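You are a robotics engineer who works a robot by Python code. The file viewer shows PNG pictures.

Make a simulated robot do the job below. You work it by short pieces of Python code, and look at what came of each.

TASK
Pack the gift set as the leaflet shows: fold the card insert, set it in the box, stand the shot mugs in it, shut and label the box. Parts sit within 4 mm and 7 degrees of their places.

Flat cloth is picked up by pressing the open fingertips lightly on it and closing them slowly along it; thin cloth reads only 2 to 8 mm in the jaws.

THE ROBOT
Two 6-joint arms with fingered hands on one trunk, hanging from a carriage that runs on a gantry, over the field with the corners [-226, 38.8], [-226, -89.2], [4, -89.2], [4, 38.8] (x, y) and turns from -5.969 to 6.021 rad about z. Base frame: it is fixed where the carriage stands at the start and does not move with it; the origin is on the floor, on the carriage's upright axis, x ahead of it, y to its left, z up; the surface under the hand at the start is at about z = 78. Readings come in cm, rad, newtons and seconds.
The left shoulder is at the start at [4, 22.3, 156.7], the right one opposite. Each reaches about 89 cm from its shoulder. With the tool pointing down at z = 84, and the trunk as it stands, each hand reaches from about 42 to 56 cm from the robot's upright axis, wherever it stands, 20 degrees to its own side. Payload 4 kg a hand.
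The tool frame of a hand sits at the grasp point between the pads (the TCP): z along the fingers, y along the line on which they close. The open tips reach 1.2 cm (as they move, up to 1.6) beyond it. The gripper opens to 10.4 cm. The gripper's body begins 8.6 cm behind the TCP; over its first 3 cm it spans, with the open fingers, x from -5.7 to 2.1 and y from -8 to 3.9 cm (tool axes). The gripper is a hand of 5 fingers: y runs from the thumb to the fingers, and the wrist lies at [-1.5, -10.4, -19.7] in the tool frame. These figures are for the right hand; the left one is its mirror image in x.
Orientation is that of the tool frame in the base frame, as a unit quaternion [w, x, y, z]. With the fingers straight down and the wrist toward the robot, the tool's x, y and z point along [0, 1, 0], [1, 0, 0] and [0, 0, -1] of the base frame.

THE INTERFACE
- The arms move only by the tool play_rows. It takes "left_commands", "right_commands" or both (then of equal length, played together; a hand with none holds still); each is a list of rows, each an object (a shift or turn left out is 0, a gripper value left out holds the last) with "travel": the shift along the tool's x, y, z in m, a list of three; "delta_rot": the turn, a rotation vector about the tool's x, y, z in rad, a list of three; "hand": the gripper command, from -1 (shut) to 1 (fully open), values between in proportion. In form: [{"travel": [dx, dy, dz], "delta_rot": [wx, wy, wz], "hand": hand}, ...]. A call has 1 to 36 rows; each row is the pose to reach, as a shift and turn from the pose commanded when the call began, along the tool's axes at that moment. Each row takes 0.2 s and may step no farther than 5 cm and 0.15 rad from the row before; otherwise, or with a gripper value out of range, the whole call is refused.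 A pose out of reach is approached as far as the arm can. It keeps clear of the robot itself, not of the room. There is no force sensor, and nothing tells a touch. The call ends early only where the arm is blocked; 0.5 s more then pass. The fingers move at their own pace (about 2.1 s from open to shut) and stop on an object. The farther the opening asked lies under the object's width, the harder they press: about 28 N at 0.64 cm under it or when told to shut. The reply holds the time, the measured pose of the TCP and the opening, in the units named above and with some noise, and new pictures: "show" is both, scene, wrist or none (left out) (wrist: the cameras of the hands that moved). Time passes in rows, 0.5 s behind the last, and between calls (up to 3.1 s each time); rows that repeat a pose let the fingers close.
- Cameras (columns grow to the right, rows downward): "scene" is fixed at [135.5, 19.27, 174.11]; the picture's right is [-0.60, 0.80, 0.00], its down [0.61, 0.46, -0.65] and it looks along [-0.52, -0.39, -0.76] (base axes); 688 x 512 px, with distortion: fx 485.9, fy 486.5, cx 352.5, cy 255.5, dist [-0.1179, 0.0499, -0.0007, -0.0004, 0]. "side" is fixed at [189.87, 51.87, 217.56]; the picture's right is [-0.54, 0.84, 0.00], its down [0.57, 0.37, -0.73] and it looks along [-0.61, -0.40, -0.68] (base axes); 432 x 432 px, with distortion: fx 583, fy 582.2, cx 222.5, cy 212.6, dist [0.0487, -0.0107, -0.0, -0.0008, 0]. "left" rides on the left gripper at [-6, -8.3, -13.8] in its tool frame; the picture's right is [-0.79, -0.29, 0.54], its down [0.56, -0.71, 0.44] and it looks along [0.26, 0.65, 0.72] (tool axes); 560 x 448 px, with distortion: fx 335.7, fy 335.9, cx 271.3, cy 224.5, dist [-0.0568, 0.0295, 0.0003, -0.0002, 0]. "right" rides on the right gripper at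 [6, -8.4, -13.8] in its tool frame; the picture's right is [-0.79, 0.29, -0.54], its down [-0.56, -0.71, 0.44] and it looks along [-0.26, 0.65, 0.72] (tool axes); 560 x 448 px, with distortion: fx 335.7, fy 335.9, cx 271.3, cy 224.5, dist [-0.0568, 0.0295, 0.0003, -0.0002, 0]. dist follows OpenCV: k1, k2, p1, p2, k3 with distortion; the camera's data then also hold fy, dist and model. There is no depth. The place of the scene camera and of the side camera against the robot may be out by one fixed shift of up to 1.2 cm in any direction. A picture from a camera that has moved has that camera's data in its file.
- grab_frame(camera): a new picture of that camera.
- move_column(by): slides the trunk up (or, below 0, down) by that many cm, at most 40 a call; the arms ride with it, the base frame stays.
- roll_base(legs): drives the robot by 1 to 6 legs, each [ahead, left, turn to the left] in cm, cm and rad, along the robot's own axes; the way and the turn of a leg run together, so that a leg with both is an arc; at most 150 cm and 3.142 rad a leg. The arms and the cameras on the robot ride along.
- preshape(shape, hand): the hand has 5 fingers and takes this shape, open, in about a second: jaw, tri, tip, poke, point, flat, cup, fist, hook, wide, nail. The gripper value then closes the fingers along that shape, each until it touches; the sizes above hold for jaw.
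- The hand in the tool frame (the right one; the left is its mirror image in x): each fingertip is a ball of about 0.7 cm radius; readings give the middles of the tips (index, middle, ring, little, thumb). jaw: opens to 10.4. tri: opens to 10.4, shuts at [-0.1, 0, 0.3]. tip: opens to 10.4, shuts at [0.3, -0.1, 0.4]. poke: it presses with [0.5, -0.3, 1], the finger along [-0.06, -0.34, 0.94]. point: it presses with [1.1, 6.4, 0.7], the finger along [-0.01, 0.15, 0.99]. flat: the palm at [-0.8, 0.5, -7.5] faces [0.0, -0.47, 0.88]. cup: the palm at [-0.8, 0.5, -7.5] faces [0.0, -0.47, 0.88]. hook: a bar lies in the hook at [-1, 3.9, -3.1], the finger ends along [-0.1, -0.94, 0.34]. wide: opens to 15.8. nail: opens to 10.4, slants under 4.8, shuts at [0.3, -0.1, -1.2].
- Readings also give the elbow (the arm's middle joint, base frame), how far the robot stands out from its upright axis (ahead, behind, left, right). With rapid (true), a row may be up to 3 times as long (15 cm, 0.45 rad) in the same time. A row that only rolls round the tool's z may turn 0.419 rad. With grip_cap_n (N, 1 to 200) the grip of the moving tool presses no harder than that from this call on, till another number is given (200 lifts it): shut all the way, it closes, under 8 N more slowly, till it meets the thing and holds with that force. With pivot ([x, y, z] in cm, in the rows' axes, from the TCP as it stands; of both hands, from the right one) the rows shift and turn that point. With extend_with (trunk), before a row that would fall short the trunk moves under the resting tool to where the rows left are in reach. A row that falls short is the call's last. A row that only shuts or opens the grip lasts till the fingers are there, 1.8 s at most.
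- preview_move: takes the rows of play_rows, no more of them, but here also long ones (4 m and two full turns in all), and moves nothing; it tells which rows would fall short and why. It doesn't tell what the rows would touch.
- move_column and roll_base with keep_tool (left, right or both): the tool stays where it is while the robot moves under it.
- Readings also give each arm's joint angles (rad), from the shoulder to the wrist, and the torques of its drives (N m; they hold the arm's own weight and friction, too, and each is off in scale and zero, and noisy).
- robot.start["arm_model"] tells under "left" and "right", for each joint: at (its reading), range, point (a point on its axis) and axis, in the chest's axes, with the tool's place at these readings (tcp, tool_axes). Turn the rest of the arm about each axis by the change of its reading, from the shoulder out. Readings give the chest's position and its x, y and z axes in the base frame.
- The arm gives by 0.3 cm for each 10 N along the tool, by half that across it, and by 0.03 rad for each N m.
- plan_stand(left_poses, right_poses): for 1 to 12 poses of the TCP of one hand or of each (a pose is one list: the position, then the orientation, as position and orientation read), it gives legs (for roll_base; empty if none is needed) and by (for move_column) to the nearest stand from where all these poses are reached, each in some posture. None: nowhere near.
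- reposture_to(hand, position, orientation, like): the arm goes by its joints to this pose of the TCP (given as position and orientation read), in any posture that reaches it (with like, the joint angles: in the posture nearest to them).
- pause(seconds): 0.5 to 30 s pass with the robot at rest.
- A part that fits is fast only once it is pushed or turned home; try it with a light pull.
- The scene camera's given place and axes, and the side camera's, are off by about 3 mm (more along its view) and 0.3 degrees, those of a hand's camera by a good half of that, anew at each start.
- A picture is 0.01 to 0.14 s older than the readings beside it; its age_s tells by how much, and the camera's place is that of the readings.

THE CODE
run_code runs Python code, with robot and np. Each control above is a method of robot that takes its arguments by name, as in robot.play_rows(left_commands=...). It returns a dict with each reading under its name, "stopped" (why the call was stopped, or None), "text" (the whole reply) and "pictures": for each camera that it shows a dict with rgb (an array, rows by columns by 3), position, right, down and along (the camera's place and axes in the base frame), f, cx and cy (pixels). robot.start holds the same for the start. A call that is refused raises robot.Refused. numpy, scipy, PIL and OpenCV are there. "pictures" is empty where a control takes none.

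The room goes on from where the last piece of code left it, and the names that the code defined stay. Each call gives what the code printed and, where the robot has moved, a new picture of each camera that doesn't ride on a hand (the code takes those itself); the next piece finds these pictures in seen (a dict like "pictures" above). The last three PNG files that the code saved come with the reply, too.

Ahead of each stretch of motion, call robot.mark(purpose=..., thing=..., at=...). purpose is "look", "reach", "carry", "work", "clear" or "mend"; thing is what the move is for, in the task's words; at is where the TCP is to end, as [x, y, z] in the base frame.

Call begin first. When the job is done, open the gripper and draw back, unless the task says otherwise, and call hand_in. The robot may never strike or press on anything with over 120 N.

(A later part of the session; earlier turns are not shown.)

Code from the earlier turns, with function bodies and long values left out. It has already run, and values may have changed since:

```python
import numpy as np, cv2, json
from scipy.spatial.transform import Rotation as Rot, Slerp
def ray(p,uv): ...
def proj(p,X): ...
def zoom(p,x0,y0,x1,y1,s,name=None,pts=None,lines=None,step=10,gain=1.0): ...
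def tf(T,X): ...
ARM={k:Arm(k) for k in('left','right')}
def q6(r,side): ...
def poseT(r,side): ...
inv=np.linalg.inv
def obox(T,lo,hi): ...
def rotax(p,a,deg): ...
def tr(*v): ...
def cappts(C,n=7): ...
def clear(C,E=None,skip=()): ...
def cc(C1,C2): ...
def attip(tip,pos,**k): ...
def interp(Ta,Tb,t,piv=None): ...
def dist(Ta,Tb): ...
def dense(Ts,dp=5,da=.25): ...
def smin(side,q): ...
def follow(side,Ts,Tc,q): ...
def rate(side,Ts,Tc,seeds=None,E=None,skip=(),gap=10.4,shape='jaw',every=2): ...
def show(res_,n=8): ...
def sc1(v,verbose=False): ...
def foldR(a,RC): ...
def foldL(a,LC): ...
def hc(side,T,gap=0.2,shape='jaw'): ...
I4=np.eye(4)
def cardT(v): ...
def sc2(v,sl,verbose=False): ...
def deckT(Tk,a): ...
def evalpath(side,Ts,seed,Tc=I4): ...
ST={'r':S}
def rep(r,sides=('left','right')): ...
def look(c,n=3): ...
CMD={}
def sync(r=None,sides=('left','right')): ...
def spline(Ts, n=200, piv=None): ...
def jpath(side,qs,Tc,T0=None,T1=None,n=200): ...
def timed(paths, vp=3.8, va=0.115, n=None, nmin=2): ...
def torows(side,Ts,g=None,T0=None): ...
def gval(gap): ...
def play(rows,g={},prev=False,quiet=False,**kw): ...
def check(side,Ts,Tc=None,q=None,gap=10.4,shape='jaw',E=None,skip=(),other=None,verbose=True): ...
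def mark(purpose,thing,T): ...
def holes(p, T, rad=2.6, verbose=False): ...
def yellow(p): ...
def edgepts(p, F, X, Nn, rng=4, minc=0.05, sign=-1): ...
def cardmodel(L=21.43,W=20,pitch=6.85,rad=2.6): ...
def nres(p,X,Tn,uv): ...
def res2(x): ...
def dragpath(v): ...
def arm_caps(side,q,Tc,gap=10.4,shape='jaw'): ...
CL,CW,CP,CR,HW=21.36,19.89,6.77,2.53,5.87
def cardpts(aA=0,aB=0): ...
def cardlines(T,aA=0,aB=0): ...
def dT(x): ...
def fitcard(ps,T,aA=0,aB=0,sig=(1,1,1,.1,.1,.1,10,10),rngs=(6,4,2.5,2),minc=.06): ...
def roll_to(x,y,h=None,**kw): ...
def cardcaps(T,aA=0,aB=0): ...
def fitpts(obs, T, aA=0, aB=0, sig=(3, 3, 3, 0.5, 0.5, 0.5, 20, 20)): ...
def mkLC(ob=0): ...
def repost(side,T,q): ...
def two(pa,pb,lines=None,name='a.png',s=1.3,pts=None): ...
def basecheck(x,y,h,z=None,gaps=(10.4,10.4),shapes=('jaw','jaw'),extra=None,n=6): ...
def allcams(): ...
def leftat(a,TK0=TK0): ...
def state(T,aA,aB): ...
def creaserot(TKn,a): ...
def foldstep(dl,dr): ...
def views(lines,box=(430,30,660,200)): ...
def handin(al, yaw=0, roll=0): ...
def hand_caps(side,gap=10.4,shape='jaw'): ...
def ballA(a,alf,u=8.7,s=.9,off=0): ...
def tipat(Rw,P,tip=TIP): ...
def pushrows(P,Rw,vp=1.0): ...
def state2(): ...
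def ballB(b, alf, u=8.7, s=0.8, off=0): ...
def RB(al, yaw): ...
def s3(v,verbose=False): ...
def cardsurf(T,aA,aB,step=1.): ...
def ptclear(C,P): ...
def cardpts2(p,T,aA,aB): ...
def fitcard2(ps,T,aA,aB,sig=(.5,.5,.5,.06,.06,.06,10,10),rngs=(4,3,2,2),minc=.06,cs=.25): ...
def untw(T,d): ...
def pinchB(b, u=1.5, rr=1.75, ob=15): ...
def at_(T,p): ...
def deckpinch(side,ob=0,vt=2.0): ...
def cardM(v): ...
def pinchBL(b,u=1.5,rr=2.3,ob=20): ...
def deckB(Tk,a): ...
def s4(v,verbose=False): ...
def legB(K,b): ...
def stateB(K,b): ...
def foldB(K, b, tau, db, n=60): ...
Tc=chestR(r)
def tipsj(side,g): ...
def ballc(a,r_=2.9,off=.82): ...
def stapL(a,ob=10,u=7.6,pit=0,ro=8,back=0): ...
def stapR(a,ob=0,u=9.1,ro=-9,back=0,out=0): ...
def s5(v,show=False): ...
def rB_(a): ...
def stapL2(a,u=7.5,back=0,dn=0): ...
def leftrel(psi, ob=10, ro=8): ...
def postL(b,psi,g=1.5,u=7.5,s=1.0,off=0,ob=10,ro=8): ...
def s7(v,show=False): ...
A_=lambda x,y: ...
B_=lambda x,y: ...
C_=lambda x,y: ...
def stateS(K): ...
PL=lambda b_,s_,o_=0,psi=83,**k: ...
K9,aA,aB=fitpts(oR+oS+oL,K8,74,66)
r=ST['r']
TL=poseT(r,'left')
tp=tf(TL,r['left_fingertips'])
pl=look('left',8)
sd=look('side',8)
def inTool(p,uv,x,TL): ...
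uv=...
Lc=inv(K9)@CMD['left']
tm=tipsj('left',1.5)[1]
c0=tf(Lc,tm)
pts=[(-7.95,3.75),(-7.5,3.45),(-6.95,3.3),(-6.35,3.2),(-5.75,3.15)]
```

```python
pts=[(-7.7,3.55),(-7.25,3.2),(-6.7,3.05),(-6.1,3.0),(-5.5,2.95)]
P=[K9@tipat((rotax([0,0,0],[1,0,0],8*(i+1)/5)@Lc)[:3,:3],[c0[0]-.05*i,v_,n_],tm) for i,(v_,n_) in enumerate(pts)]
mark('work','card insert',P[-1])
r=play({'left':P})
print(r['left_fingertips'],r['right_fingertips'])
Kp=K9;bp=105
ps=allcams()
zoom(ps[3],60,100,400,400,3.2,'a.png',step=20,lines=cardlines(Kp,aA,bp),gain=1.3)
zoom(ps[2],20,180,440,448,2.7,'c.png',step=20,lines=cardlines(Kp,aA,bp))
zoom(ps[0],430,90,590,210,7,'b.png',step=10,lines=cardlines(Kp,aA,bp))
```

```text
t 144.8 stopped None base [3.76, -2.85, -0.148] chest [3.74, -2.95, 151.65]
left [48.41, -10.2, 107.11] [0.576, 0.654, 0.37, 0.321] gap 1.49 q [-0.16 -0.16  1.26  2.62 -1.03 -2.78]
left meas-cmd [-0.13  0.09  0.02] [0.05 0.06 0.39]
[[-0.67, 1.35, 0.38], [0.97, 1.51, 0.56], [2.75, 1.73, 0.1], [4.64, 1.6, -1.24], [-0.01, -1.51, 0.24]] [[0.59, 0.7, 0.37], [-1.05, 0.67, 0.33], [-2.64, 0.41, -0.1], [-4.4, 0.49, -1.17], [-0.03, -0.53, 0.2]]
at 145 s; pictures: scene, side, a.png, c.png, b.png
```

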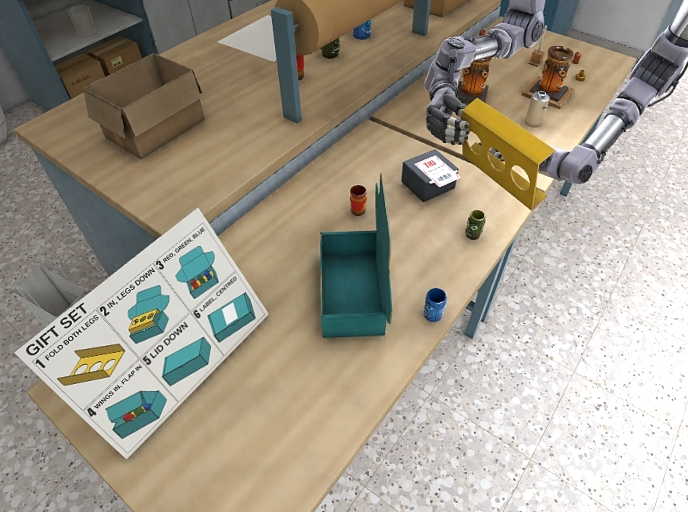

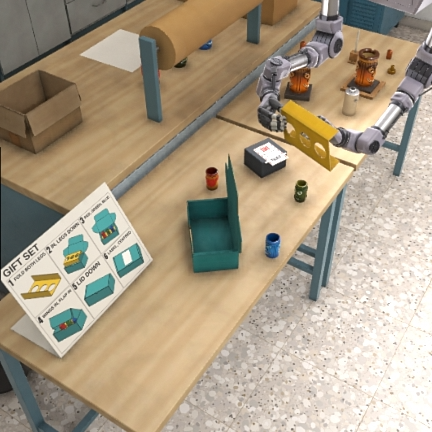

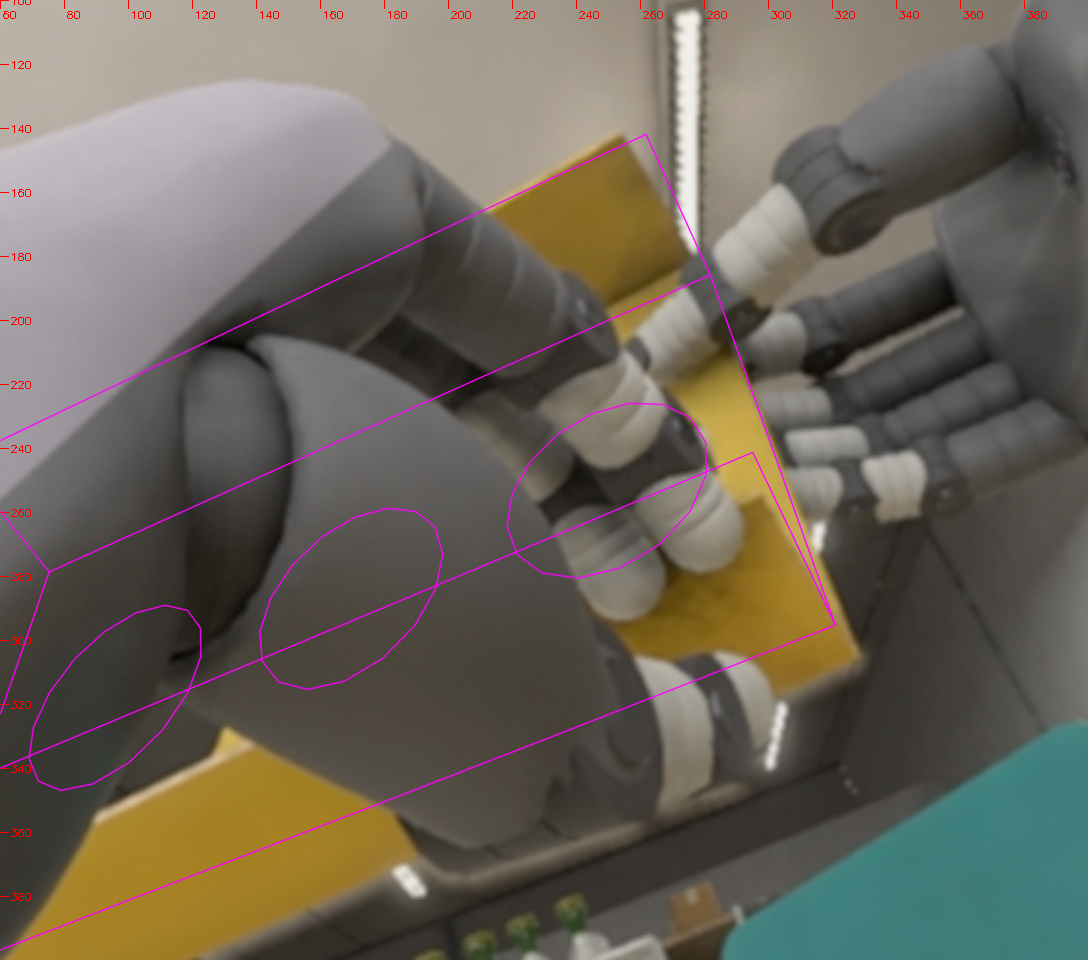

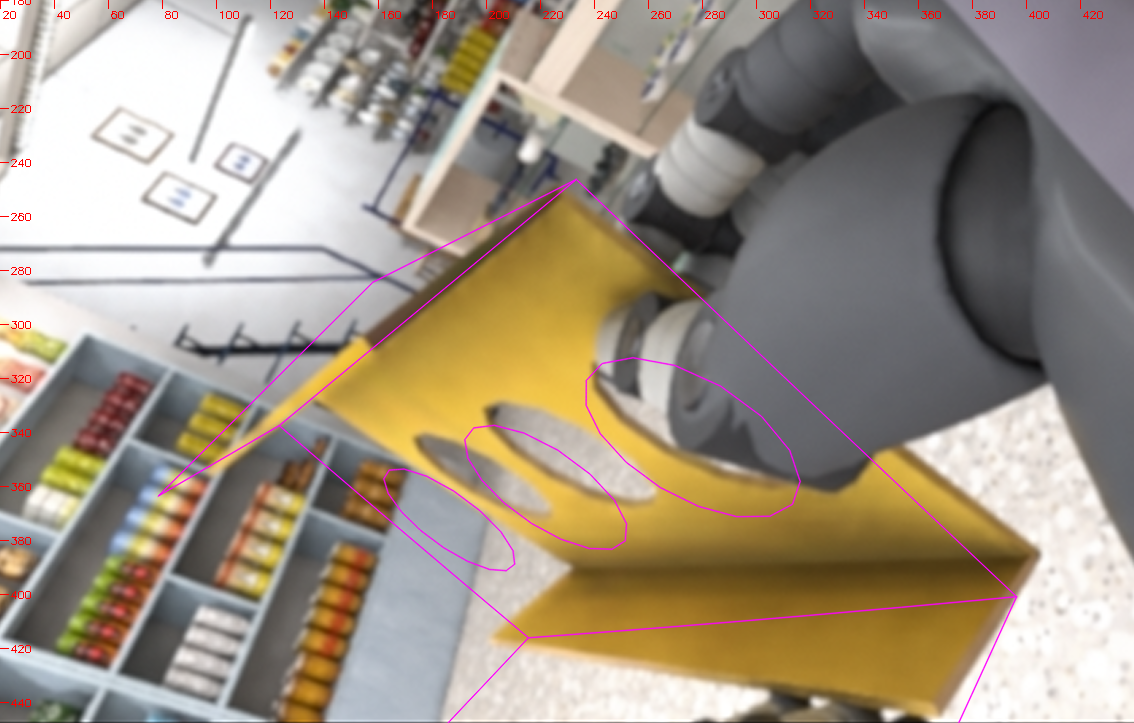

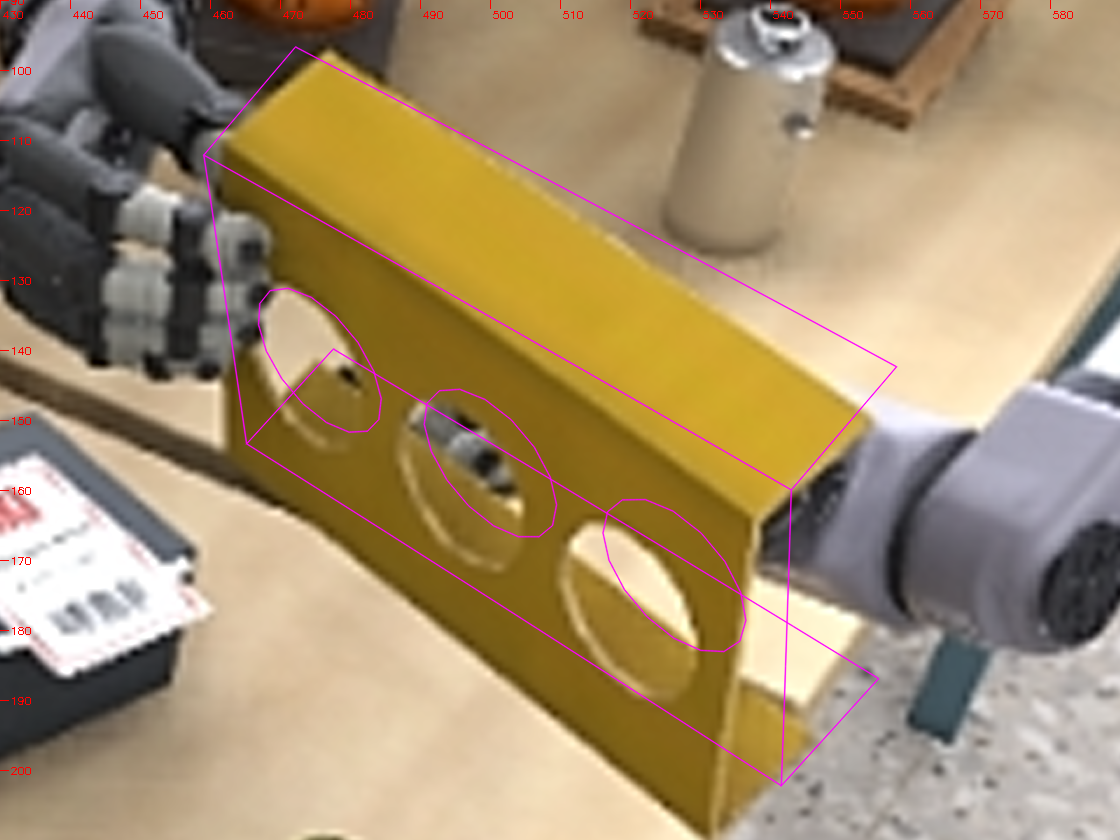

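```python
zoom(ps[0],440,120,560,230,9,'b.png',step=10,gain=1.4)
C_=lambda x,y:np.array([60+x/3.2,100+y/3.2])
oR=[(ps[2],('c',1,1),A_(563,190)),(ps[2],('e',1,1),A_(364,343)),(ps[2],('e',-1,1),A_(180,492)),(ps[2],('c',1,-1),A_(1038,552)),(ps[2],('e',1,-1),A_(943,712)),(ps[2],('c',-1,-1),A_(571,567)),(ps[2],('e',-1,-1),A_(493,638)),(ps[2],('h',-1),A_(484,474)),(ps[2],('h',0),A_(570,453))]
oS=[(ps[0],('c',1,1),B_(222,138)),(ps[0],('e',1,1),B_(325,50)),(ps[0],('e',-1,1),B_(872,420)),(ps[0],('c',-1,1),B_(757,520)),(ps[0],('c',-1,-1),B_(712,840)),(ps[0],('e',-1,-1),B_(815,745)),(ps[0],('c',1,-1),B_(228,455)),(ps[0],('h',0),B_(460,486)),(ps[0],('h',-1),B_(629,610))]
oL=[(ps[3],('e',1,-1),C_(762,494)),(ps[3],('c',1,-1),C_(860,655)),(ps[3],('e',1,1),C_(622,134))]
K10,aA,aB=fitpts(oR+oS+oL,K9,74,100)
stateS(K10);print('turn',np.degrees(Rot.from_matrix((inv(K9)@K10)[:3,:3]).as_rotvec()))
b=np.radians(aB);print('edge',-HW-4.08*np.cos(b),4.08*np.sin(b))
two(ps[3],ps[2],cardlines(K10,aA,aB))
```

```text
pts res [ 0.3  3.8  0.1  0.2  7.4 -4.7 -2.4 -3.2 -1.4  0.1  0.6  0.  -1.1  4.3 -0.4  1.2 -0.1  0.4 -0.8  1.3 -0.7  0.6  0.2 -0.8 -0.3  0.2 -1.2  0.4 -0.6
 -0.5 -1.6  0.7 -0.5  0.1 -0.6  0.3  0.9  0.4 -0.5 -1.6  1.4 -1.5] legs [ 70.11 112.41]
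 right hand turn vs deck [-4.9  3.8  0.1] tips [[8.94, 3.58, -0.39], [8.98, 1.94, -0.48], [9.41, 0.34, -0.37], [10.46, -1.41, -0.64], [9.19, 2.87, 0.77]]
 left tips [[9.78, -5.0, 4.6], [8.18, -4.91, 4.18], [6.35, -4.78, 4.36], [4.28, -5.03, 5.38], [9.25, -7.89, 4.56]] left z axis [ 0.15  0.03 -0.99]
turn [ 7.85 -4.66  0.57]
edge -4.314757541717211 3.7719518681916537
at 145 s; pictures: b.png, a.png
```

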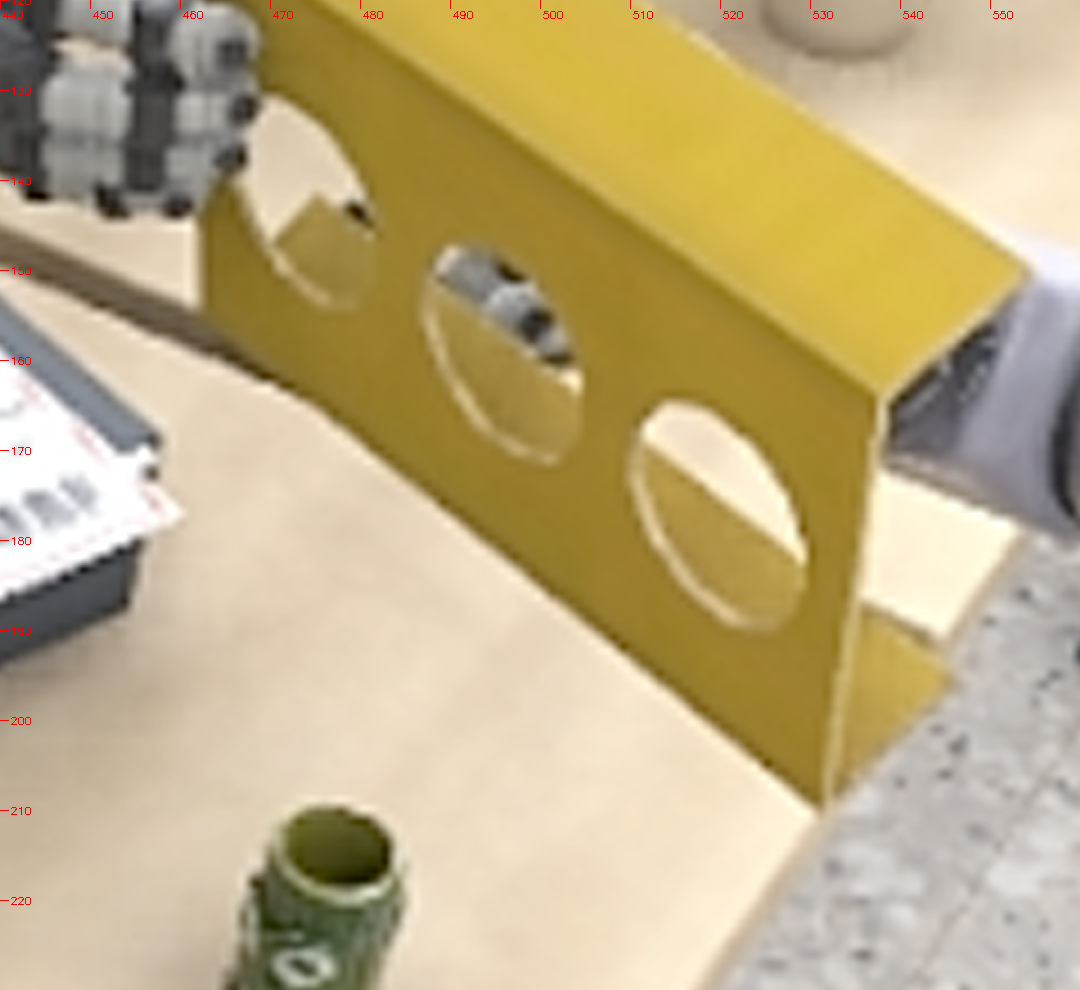

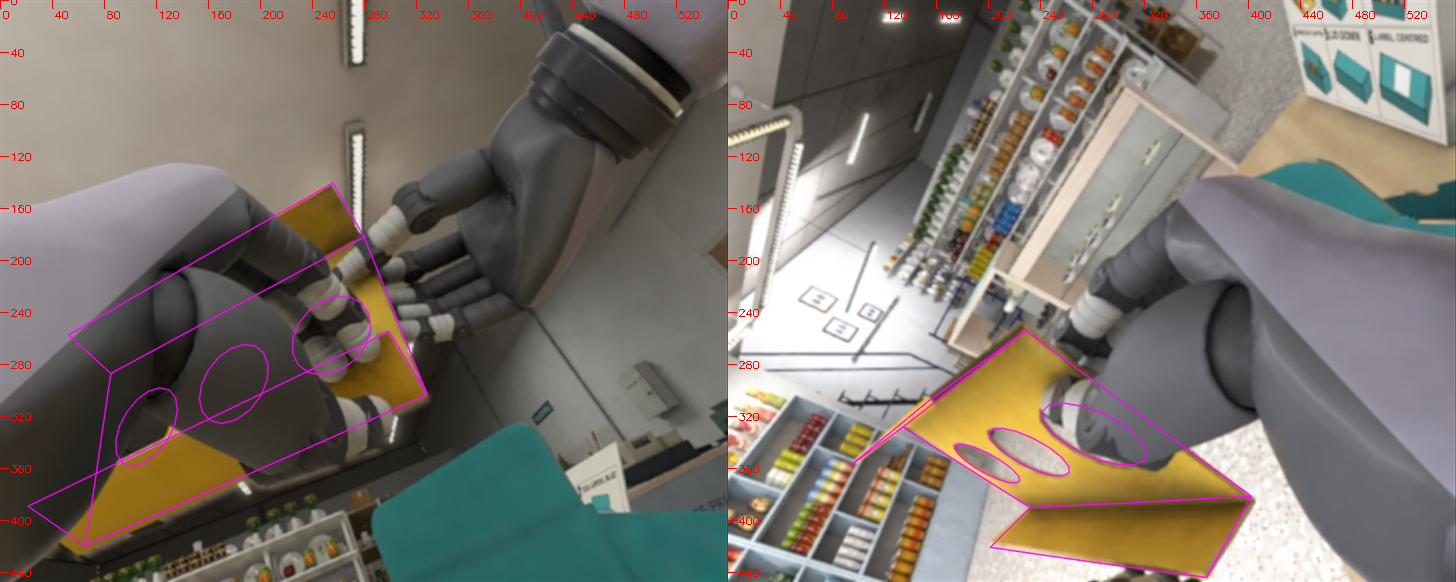

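```python
r=ST['r'];G10=inv(K10)@CMD['right'];Lc=inv(K10)@CMD['left'];c0=tf(Lc,tipsj('left',1.5)[1]);print(c0)
def ballB2(b,r_,off=.75):
    v,n_=ballc(b,r_,off);return np.array([-v,n_])
Rend=leftrel(3,10,7)
def swing(t,b1=128):
    g=1.5+(3.4-1.5)*np.clip(t/.45,0,1)
    Rr=interp(Lc,tipat(Rend,[0,0,0],np.zeros(3)),t)[:3,:3]
    b=112.4+(b1-112.4)*t;rr=4.2-.72*np.radians((b-112.4)+85*t+7*np.clip(t/.45,0,1))
    c=ballB2(b,rr)+(c0[1:]-ballB2(112.4,4.2))*(1-.5*t)
    return tipat(Rr,[c0[0]-.25*t,*c],tipsj('left',g)[1]),g,b,rr
ts=np.linspace(0,1,81)
for t in(0,.2,.4,.5,.6,.8,1):
    T,g,b,rr=swing(t);C=[c for c in hc('left',T,g) if c[3]=='th']
    print(t,round(g,1),round(b),round(rr,2),np.round(tf(T,tipsj('left',g)),1).tolist(),ptclear(C,cardsurf(I4,74,b)))
qLs=q6(r,'left');qRn=q6(r,'right')
V5=np.array([51.5,4,-35,-112,20,1]);Tk5=Tc@cardM(V5)
qLe,e=ARM['left'].ik(inv(Tc)@Tk5@swing(1)[0],np.array([-0.19,-0.09,1.65,2.16,-1.16,-2.72]));print(qLe,e)
Lj=jpath('left',[qLs,qLe],Tc,CMD['left'],Tk5@swing(1)[0],n=81)
for w in(0,.5,1):
    Ks=[interp(interp(K10,Tk5,t),L_@inv(swing(t)[0]),w) for L_,t in zip(Lj,ts)]
    rows=timed({'right':[k_@G10 for k_ in Ks],'left':[k_@swing(t)[0] for k_,t in zip(Ks,ts)]},vp=1.6,va=.075)
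    Qr=check('right',rows['right'],gap=.2);Ql=check('left',rows['left'],gap=3.4)
    print(min(cc(arm_caps('left',b_,Tc,3.4),arm_caps('right',a_,Tc,.2)) for a_,b_ in zip(Qr,Ql)))
```

```text
[ 8.17 -4.94  4.18]
0 1.5 112 4.2 [[9.8, -4.9, 4.5], [8.2, -4.9, 4.2], [6.4, -5.0, 4.3], [9.3, -7.9, 4.4]] (2.6, 'th')
0.2 2.3 116 3.91 [[9.8, -4.9, 4.1], [8.1, -4.8, 3.9], [6.4, -4.9, 4.0], [9.2, -8.6, 2.8]] (2.7, 'th')
0.4 3.2 119 3.62 [[9.8, -5.0, 3.7], [8.1, -4.8, 3.5], [6.3, -4.8, 3.7], [8.9, -8.7, 0.9]] (2.1, 'th')
0.5 3.4 120 3.48 [[9.8, -5.0, 3.5], [8.0, -4.8, 3.4], [6.2, -4.8, 3.6], [8.8, -8.4, 0.1]] (1.6, 'th')
0.6 3.4 122 3.35 [[9.7, -5.0, 3.3], [8.0, -4.7, 3.3], [6.2, -4.7, 3.5], [8.7, -7.9, -0.6]] (1.1, 'th')
0.8 3.4 125 3.1 [[9.7, -5.0, 2.9], [8.0, -4.7, 3.0], [6.2, -4.7, 3.2], [8.5, -6.6, -1.6]] (0.9, 'th')
1 3.4 128 2.85 [[9.6, -5.0, 2.5], [7.9, -4.7, 2.7], [6.1, -4.8, 3.0], [8.3, -5.1, -2.3]] (1.4, 'th')
[-0.24 -0.13  1.72  2.09 -1.01 -2.56] 0.008038520799590767
right n 21 ikerr 0.02 margin 0.28 smin 5.9 maxstep 0.10 clear (12.8, 'f0', 'flap', 9) other None qend [ 0.04  0.02  1.75  1.25 -1.21  1.83]
left n 21 ikerr 0.02 margin 0.16 smin 6.1 maxstep 0.04 clear (14.9, 'wristB', 'green', 0) other None qend [-0.24 -0.13  1.72  2.09 -1.01 -2.56]
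(2.7, 'th', 'f3')
right n 21 ikerr 0.02 margin 0.28 smin 5.9 maxstep 0.11 clear (13.0, 'f0', 'flap', 10) other None qend [ 0.04  0.02  1.75  1.25 -1.21  1.83]
left n 21 ikerr 0.01 margin 0.22 smin 6.1 maxstep 0.03 clear (14.9, 'wristB', 'green', 0) other None qend [-0.24 -0.13  1.72  2.09 -1.01 -2.56]
(2.7, 'th', 'f3')
right n 21 ikerr 0.02 margin 0.27 smin 5.9 maxstep 0.11 clear (13.3, 'f0', 'flap', 11) other None qend [ 0.04  0.02  1.75  1.25 -1.21  1.83]
left n 21 ikerr 0.01 margin 0.23 smin 6.1 maxstep 0.03 clear (14.9, 'wristB', 'green', 0) other None qend [-0.24 -0.13  1.72  2.09 -1.01 -2.56]
(2.7, 'th', 'f3')
at 145 s; pictures: none, as the robot has not moved
```

```python
Ks=[interp(interp(K10,Tk5,t),L_@inv(swing(t)[0]),.7) for L_,t in zip(Lj,ts)]
def swingrows(i0,i1,corr=None):
    tt=ts[i0:i1+1];R_=[k_@G10 for k_ in Ks[i0:i1+1]];L_=[k_@swing(t)[0] for k_,t in zip(Ks[i0:i1+1],tt)]
    o=timed({'right':R_,'left':L_,'t':[tr(t,0,0) for t in tt]},vp=1.6,va=.075);tv=[T[0,3] for T in o.pop('t')]
    return o,tv
rows,tv=swingrows(0,40)
gl=[gval(1.5+.38*np.round((swing(t)[1]-1.5)/.38)) for t in tv];print(np.round(tv,2),np.round((np.array(gl)+1)*5.2,2))
mark('work','card insert',rows['left'][-1])
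r=play(rows,g={'left':gl})
print(r['left_fingertips'],r['right_fingertips'])
Kp=Ks[40];bp=120
ps=allcams()
zoom(ps[3],60,100,440,448,2.8,'a.png',step=20,lines=cardlines(Kp,aA,bp),gain=1.3)
zoom(ps[2],20,180,440,448,2.7,'c.png',step=20,lines=cardlines(Kp,aA,bp))
zoom(ps[0],430,90,590,210,7,'b.png',step=10,lines=cardlines(Kp,aA,bp))
```

```text
[0.02 0.06 0.11 0.16 0.21 0.26 0.3  0.35 0.4  0.45 0.49 0.5 ] [1.5  1.88 1.88 2.26 2.26 2.64 2.64 3.02 3.02 3.4  3.4  3.4 ]
t 147.5 stopped None base [3.76, -2.85, -0.148] chest [3.74, -2.95, 151.65]
right [54.09, -16.37, 115.52] [0.638, -0.603, -0.111, -0.465] gap 0.28 q [-0.04 -0.08  1.86  1.03 -0.95  1.25]
left [47.11, -10.92, 110.79] [0.559, 0.687, 0.266, 0.381] gap 3.49 q [-0.21 -0.15  1.49  2.38 -1.01 -2.72]
right meas-cmd [ 0.05 -0.26 -0.17] [-0.18 -0.33 -0.17]
left meas-cmd [-0.21  0.02  0.18] [-0.25  0.02  0.4 ]
[[-0.84, 2.26, 0.38], [0.94, 2.57, 0.32], [2.81, 2.31, 0.08], [4.85, 2.56, -1.2], [-0.02, -2.51, 0.33]] [[0.57, 0.84, 0.3], [-1.05, 0.67, 0.33], [-2.62, 0.42, -0.15], [-4.4, 0.49, -1.17], [0.01, -0.51, 0.22]]
at 148 s; pictures: scene, side, a.png, c.png, b.png
```

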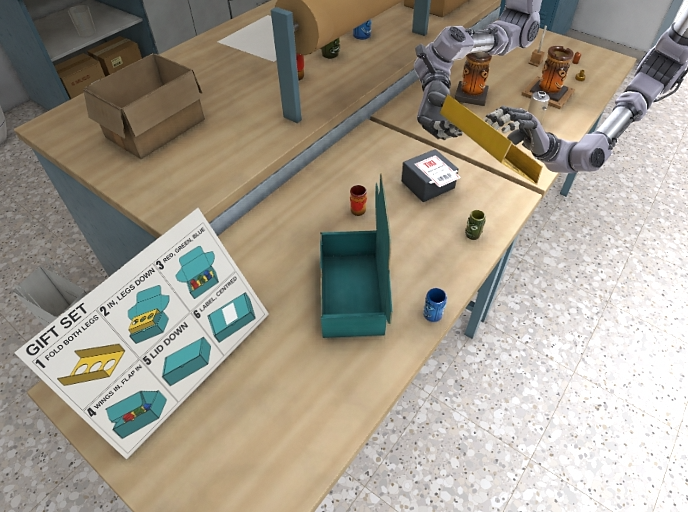

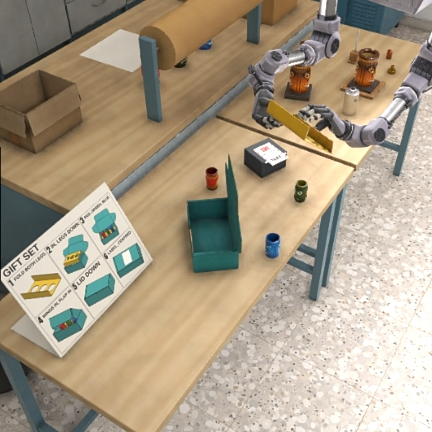

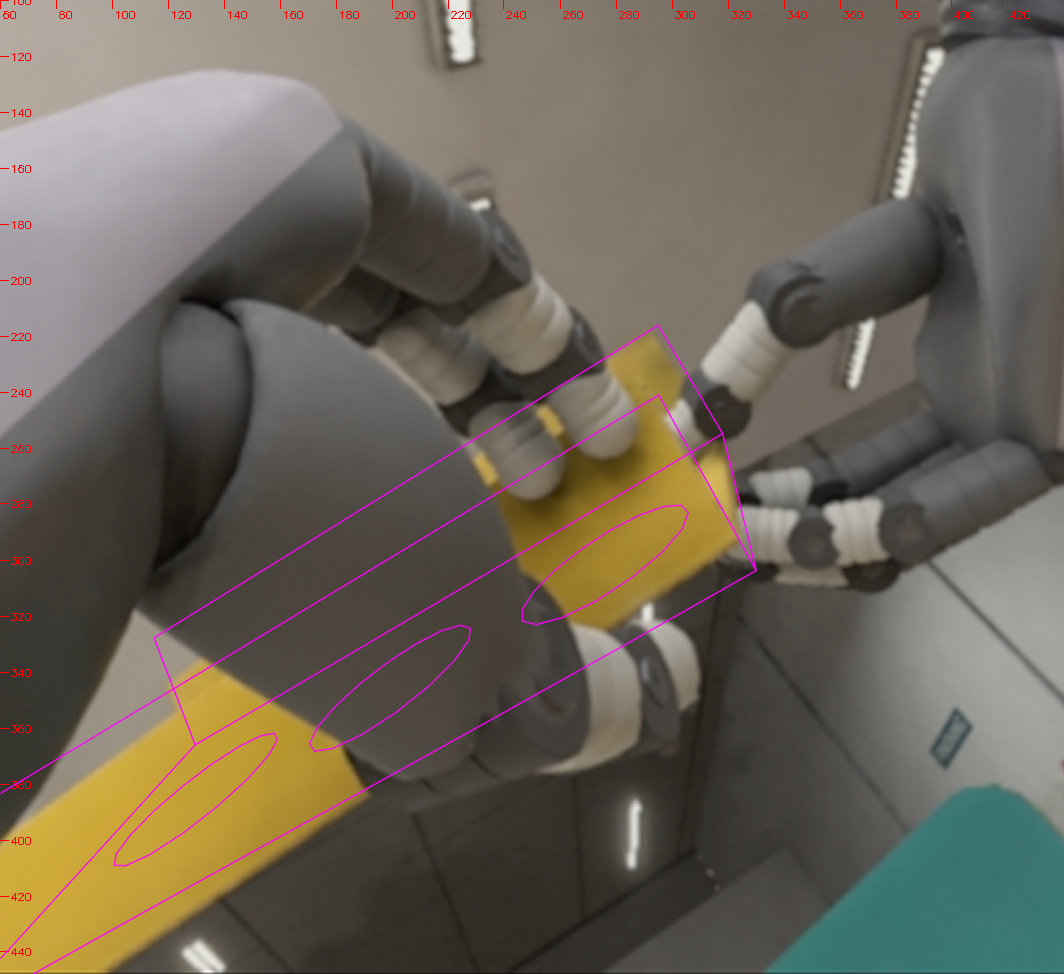

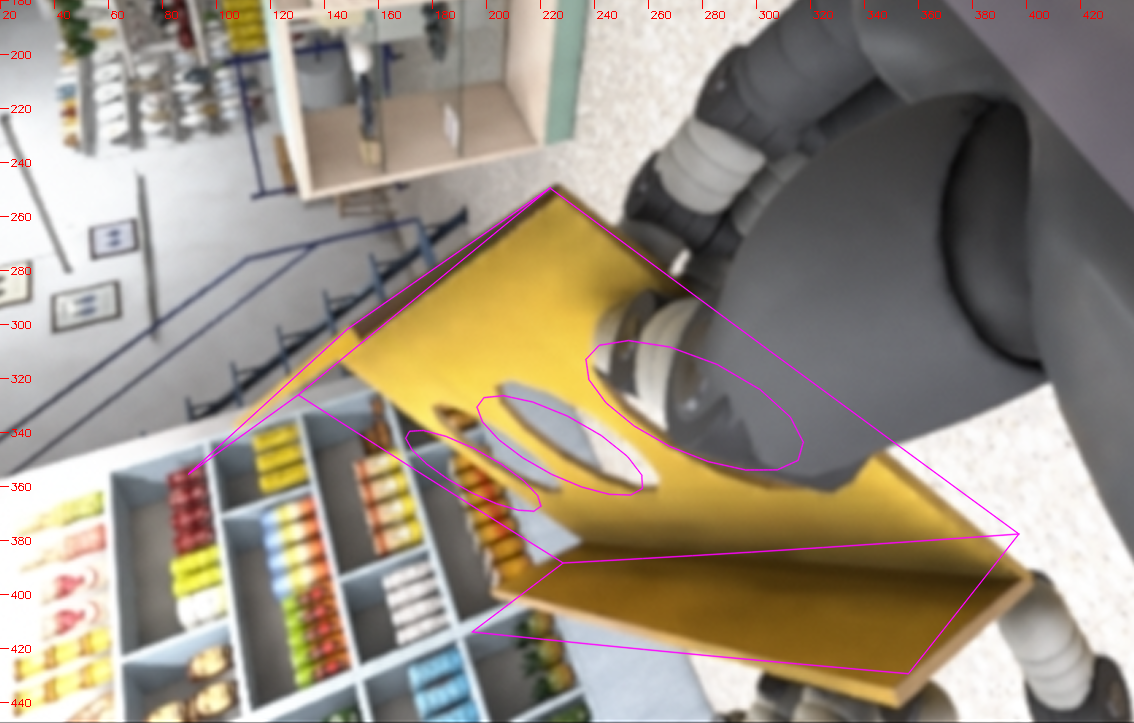

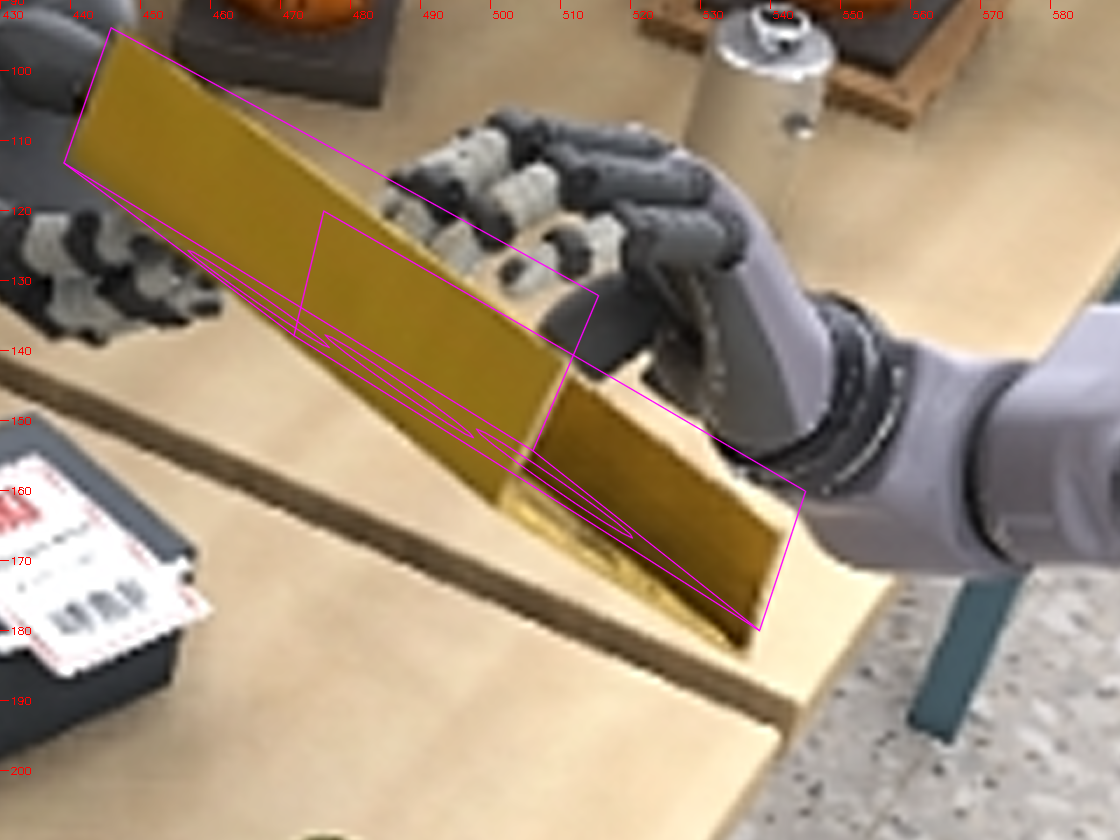

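```python
C_=lambda x,y:np.array([60+x/2.8,100+y/2.8])
oR=[(ps[2],('c',1,1),A_(556,188)),(ps[2],('e',1,1),A_(355,330)),(ps[2],('c',1,-1),A_(1028,578)),(ps[2],('e',1,-1),A_(897,700)),(ps[2],('c',-1,-1),A_(583,541)),(ps[2],('e',-1,-1),A_(494,594)),(ps[2],('h',-1),A_(497,448)),(ps[2],('h',0),A_(577,434))]
oS=[(ps[0],('c',1,1),B_(68,160)),(ps[0],('e',1,1),B_(115,22)),(ps[0],('e',-1,1),B_(567,358)),(ps[0],('c',-1,1),B_(500,505)),(ps[0],('c',-1,-1),B_(745,652)),(ps[0],('e',-1,-1),B_(785,535))]
oL=[(ps[3],('c',1,-1),C_(737,540)),(ps[3],('e',1,1),C_(657,337))]
K11,aA,aB=fitpts(oR+oS+oL,Kp,72,122)
stateS(K11);print('turn',np.degrees(Rot.from_matrix((inv(Kp)@K11)[:3,:3]).as_rotvec()))
def legtips(K,b,side='left',leg='B'):
    r=ST['r'];Lg=legB(K,b) if leg=='B' else K@rotax([0,HW,0],[1,0,0],b)
    tp=tf(inv(Lg)@poseT(r,side),r[side+'_fingertips']);tp[:,1]=(-tp[:,1] if leg=='B' else tp[:,1])-HW;print(' on leg (u,r,n)',np.round(tp,2).tolist())
legtips(K11,aB)
views(cardlines(K11,aA,aB),box=(400,70,630,240))
```

```text
pts res [ 3.   1.  -0.2  0.  -0.7 -2.2 -1.8  0.2  0.2  0.4 -2.   1.8  0.3 -0.   0.2  0.4 -0.4  0.9 -0.1  1.7 -0.6  0.6 -0.9  0.8 -1.1  1.3 -0.7 -0.8  2.7
 -0.1 -0.9 -2.3] legs [ 72.04 121.36]
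 right hand turn vs deck [-1.4  8.   0.1] tips [[8.95, 3.82, -0.58], [8.91, 2.19, -0.62], [9.39, 0.6, -0.65], [10.36, -1.16, -1.09], [9.2, 3.08, 0.66]]
 left tips [[9.98, -5.09, 3.12], [8.24, -4.71, 3.42], [6.34, -4.83, 3.42], [4.24, -5.37, 4.5], [8.71, -8.19, -0.38]] left z axis [ 0.08  0.74 -0.67]
turn [-3.57 -4.47  0.25]
 on leg (u,r,n) [[9.98, 3.07, -0.95], [8.24, 3.52, -0.79], [6.34, 3.46, -0.9], [4.24, 4.1, -1.91], [8.71, -1.53, -1.79]]
at 148 s; pictures: a.png, b.png
```

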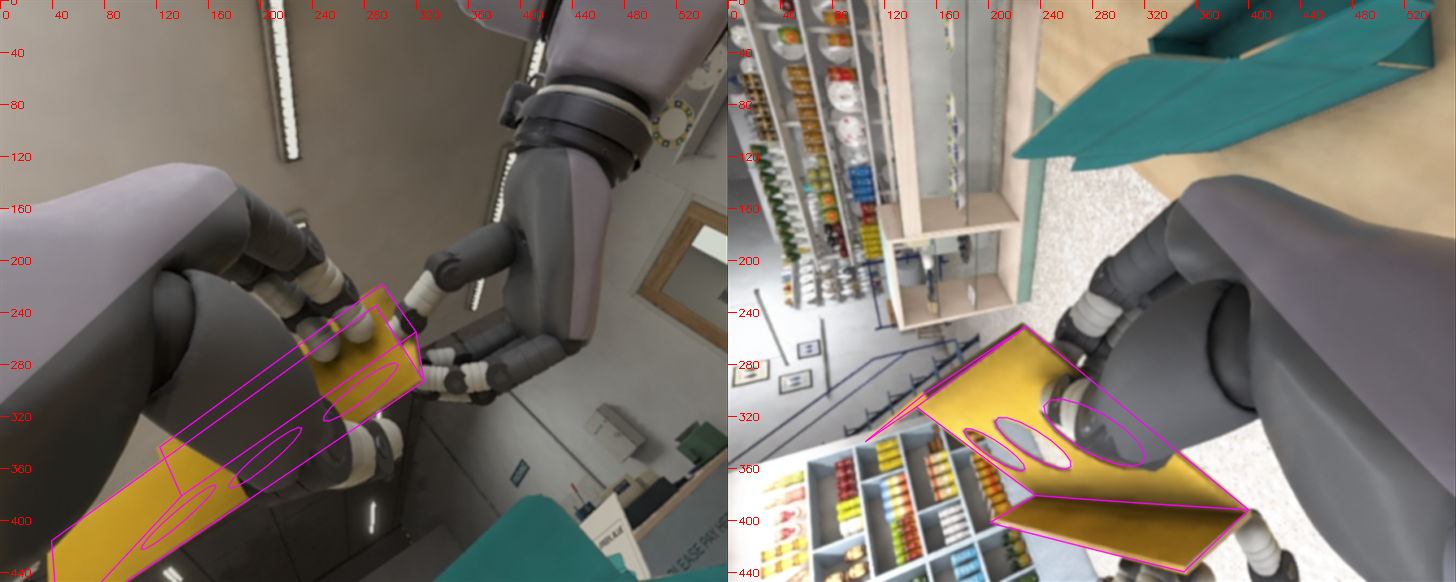

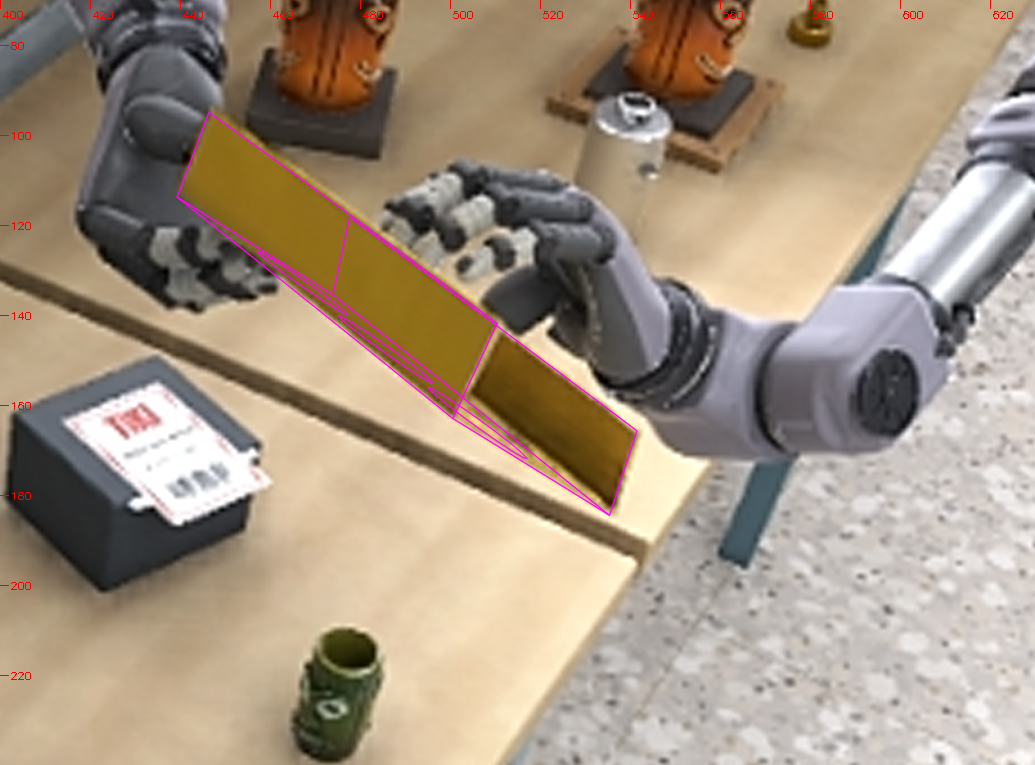

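```python
G11=inv(K11)@CMD['right'];L11=inv(K11)@CMD['left'];tm=tipsj('left',3.4)[1];c1=tf(L11,tm);print(c1,tf(swing(.5)[0],tm))
def swing2(t):
    Rr=interp(L11,tipat(Rend,[0,0,0],np.zeros(3)),t)[:3,:3]
    b=121.4+9*t;rr=3.5-.72*np.radians(9*t+39*t)
    c=ballB2(b,rr)+(c1[1:]-ballB2(121.4,3.5))
    return tipat(Rr,[c1[0]-.2*t,*c],tm)
r=ST['r'];ts2=np.linspace(0,1,41)
qLe,e=ARM['left'].ik(inv(Tc)@Tk5@swing2(1),qLe)
Lj=jpath('left',[q6(r,'left'),qLe],Tc,CMD['left'],Tk5@swing2(1),n=41)
Ks=[interp(interp(K11,Tk5,t),L_@inv(swing2(t)),.7) for L_,t in zip(Lj,ts2)]
rows=timed({'right':[k_@G11 for k_ in Ks],'left':[k_@swing2(t) for k_,t in zip(Ks,ts2)]},vp=1.6,va=.085)
Qr=check('right',rows['right'],gap=.2);Ql=check('left',rows['left'],gap=3.4)
print([ptclear([c for c in hc('left',swing2(t),3.4) if c[3]=='th'],cardsurf(I4,74,125))[0] for t in np.linspace(0,1,6)],np.round(tf(swing2(1),tipsj('left',3.4)),1).tolist())
mark('work','card insert',rows['left'][-1])
r=play(rows)
print(r['left_fingertips'],r['right_fingertips'])
Kp=Ks[-1];bp=130
ps=allcams()
zoom(ps[3],60,100,440,448,2.8,'a.png',step=20,lines=cardlines(Kp,aA,bp),gain=1.3)
zoom(ps[2],20,180,440,448,2.7,'c.png',step=20,lines=cardlines(Kp,aA,bp))
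zoom(ps[0],420,80,580,200,7,'b.png',step=10,lines=cardlines(Kp,aA,bp))
```

```text
[ 8.12 -4.72  3.  ] [ 8.04 -4.75  3.4 ]
right n 10 ikerr 0.02 margin 0.32 smin 7.3 maxstep 0.06 clear (13.0, 'f0', 'flap', 2) other None qend [ 0.03  0.03  1.71  1.35 -1.14  1.7 ]
left n 10 ikerr 0.01 margin 0.25 smin 6.4 maxstep 0.03 clear (17.5, 'cam', 'green', 0) other None qend [-0.23 -0.13  1.7   2.11 -1.02 -2.57]
[1.4, 1.2, 1.1, 1.2, 1.5, 1.8] [[9.6, -4.9, 2.1], [7.9, -4.6, 2.3], [6.1, -4.7, 2.6], [8.3, -5.0, -2.7]]
t 150.0 stopped None base [3.76, -2.85, -0.148] chest [3.74, -2.95, 151.65]
right [53.56, -16.01, 113.67] [0.806, -0.507, 0.101, -0.289] gap 0.26 q [ 0.03  0.03  1.7   1.35 -1.13  1.7 ]
left [46.52, -10.98, 113.67] [0.53, 0.719, 0.154, 0.423] gap 3.42 q [-0.23 -0.13  1.7   2.11 -1.02 -2.58]
right meas-cmd [ 0.1  -0.15 -0.23] [-0.37  0.06 -0.56]
left meas-cmd [-0.2  -0.04  0.2 ] [-0.33 -0.54  0.12]
[[-0.84, 2.26, 0.38], [0.94, 2.57, 0.32], [2.81, 2.31, 0.08], [4.85, 2.56, -1.2], [-0.02, -2.51, 0.33]] [[0.57, 0.84, 0.3], [-1.05, 0.67, 0.33], [-2.62, 0.42, -0.15], [-4.4, 0.49, -1.17], [0.01, -0.51, 0.22]]
at 150 s; pictures: scene, side, a.png, c.png, b.png
```

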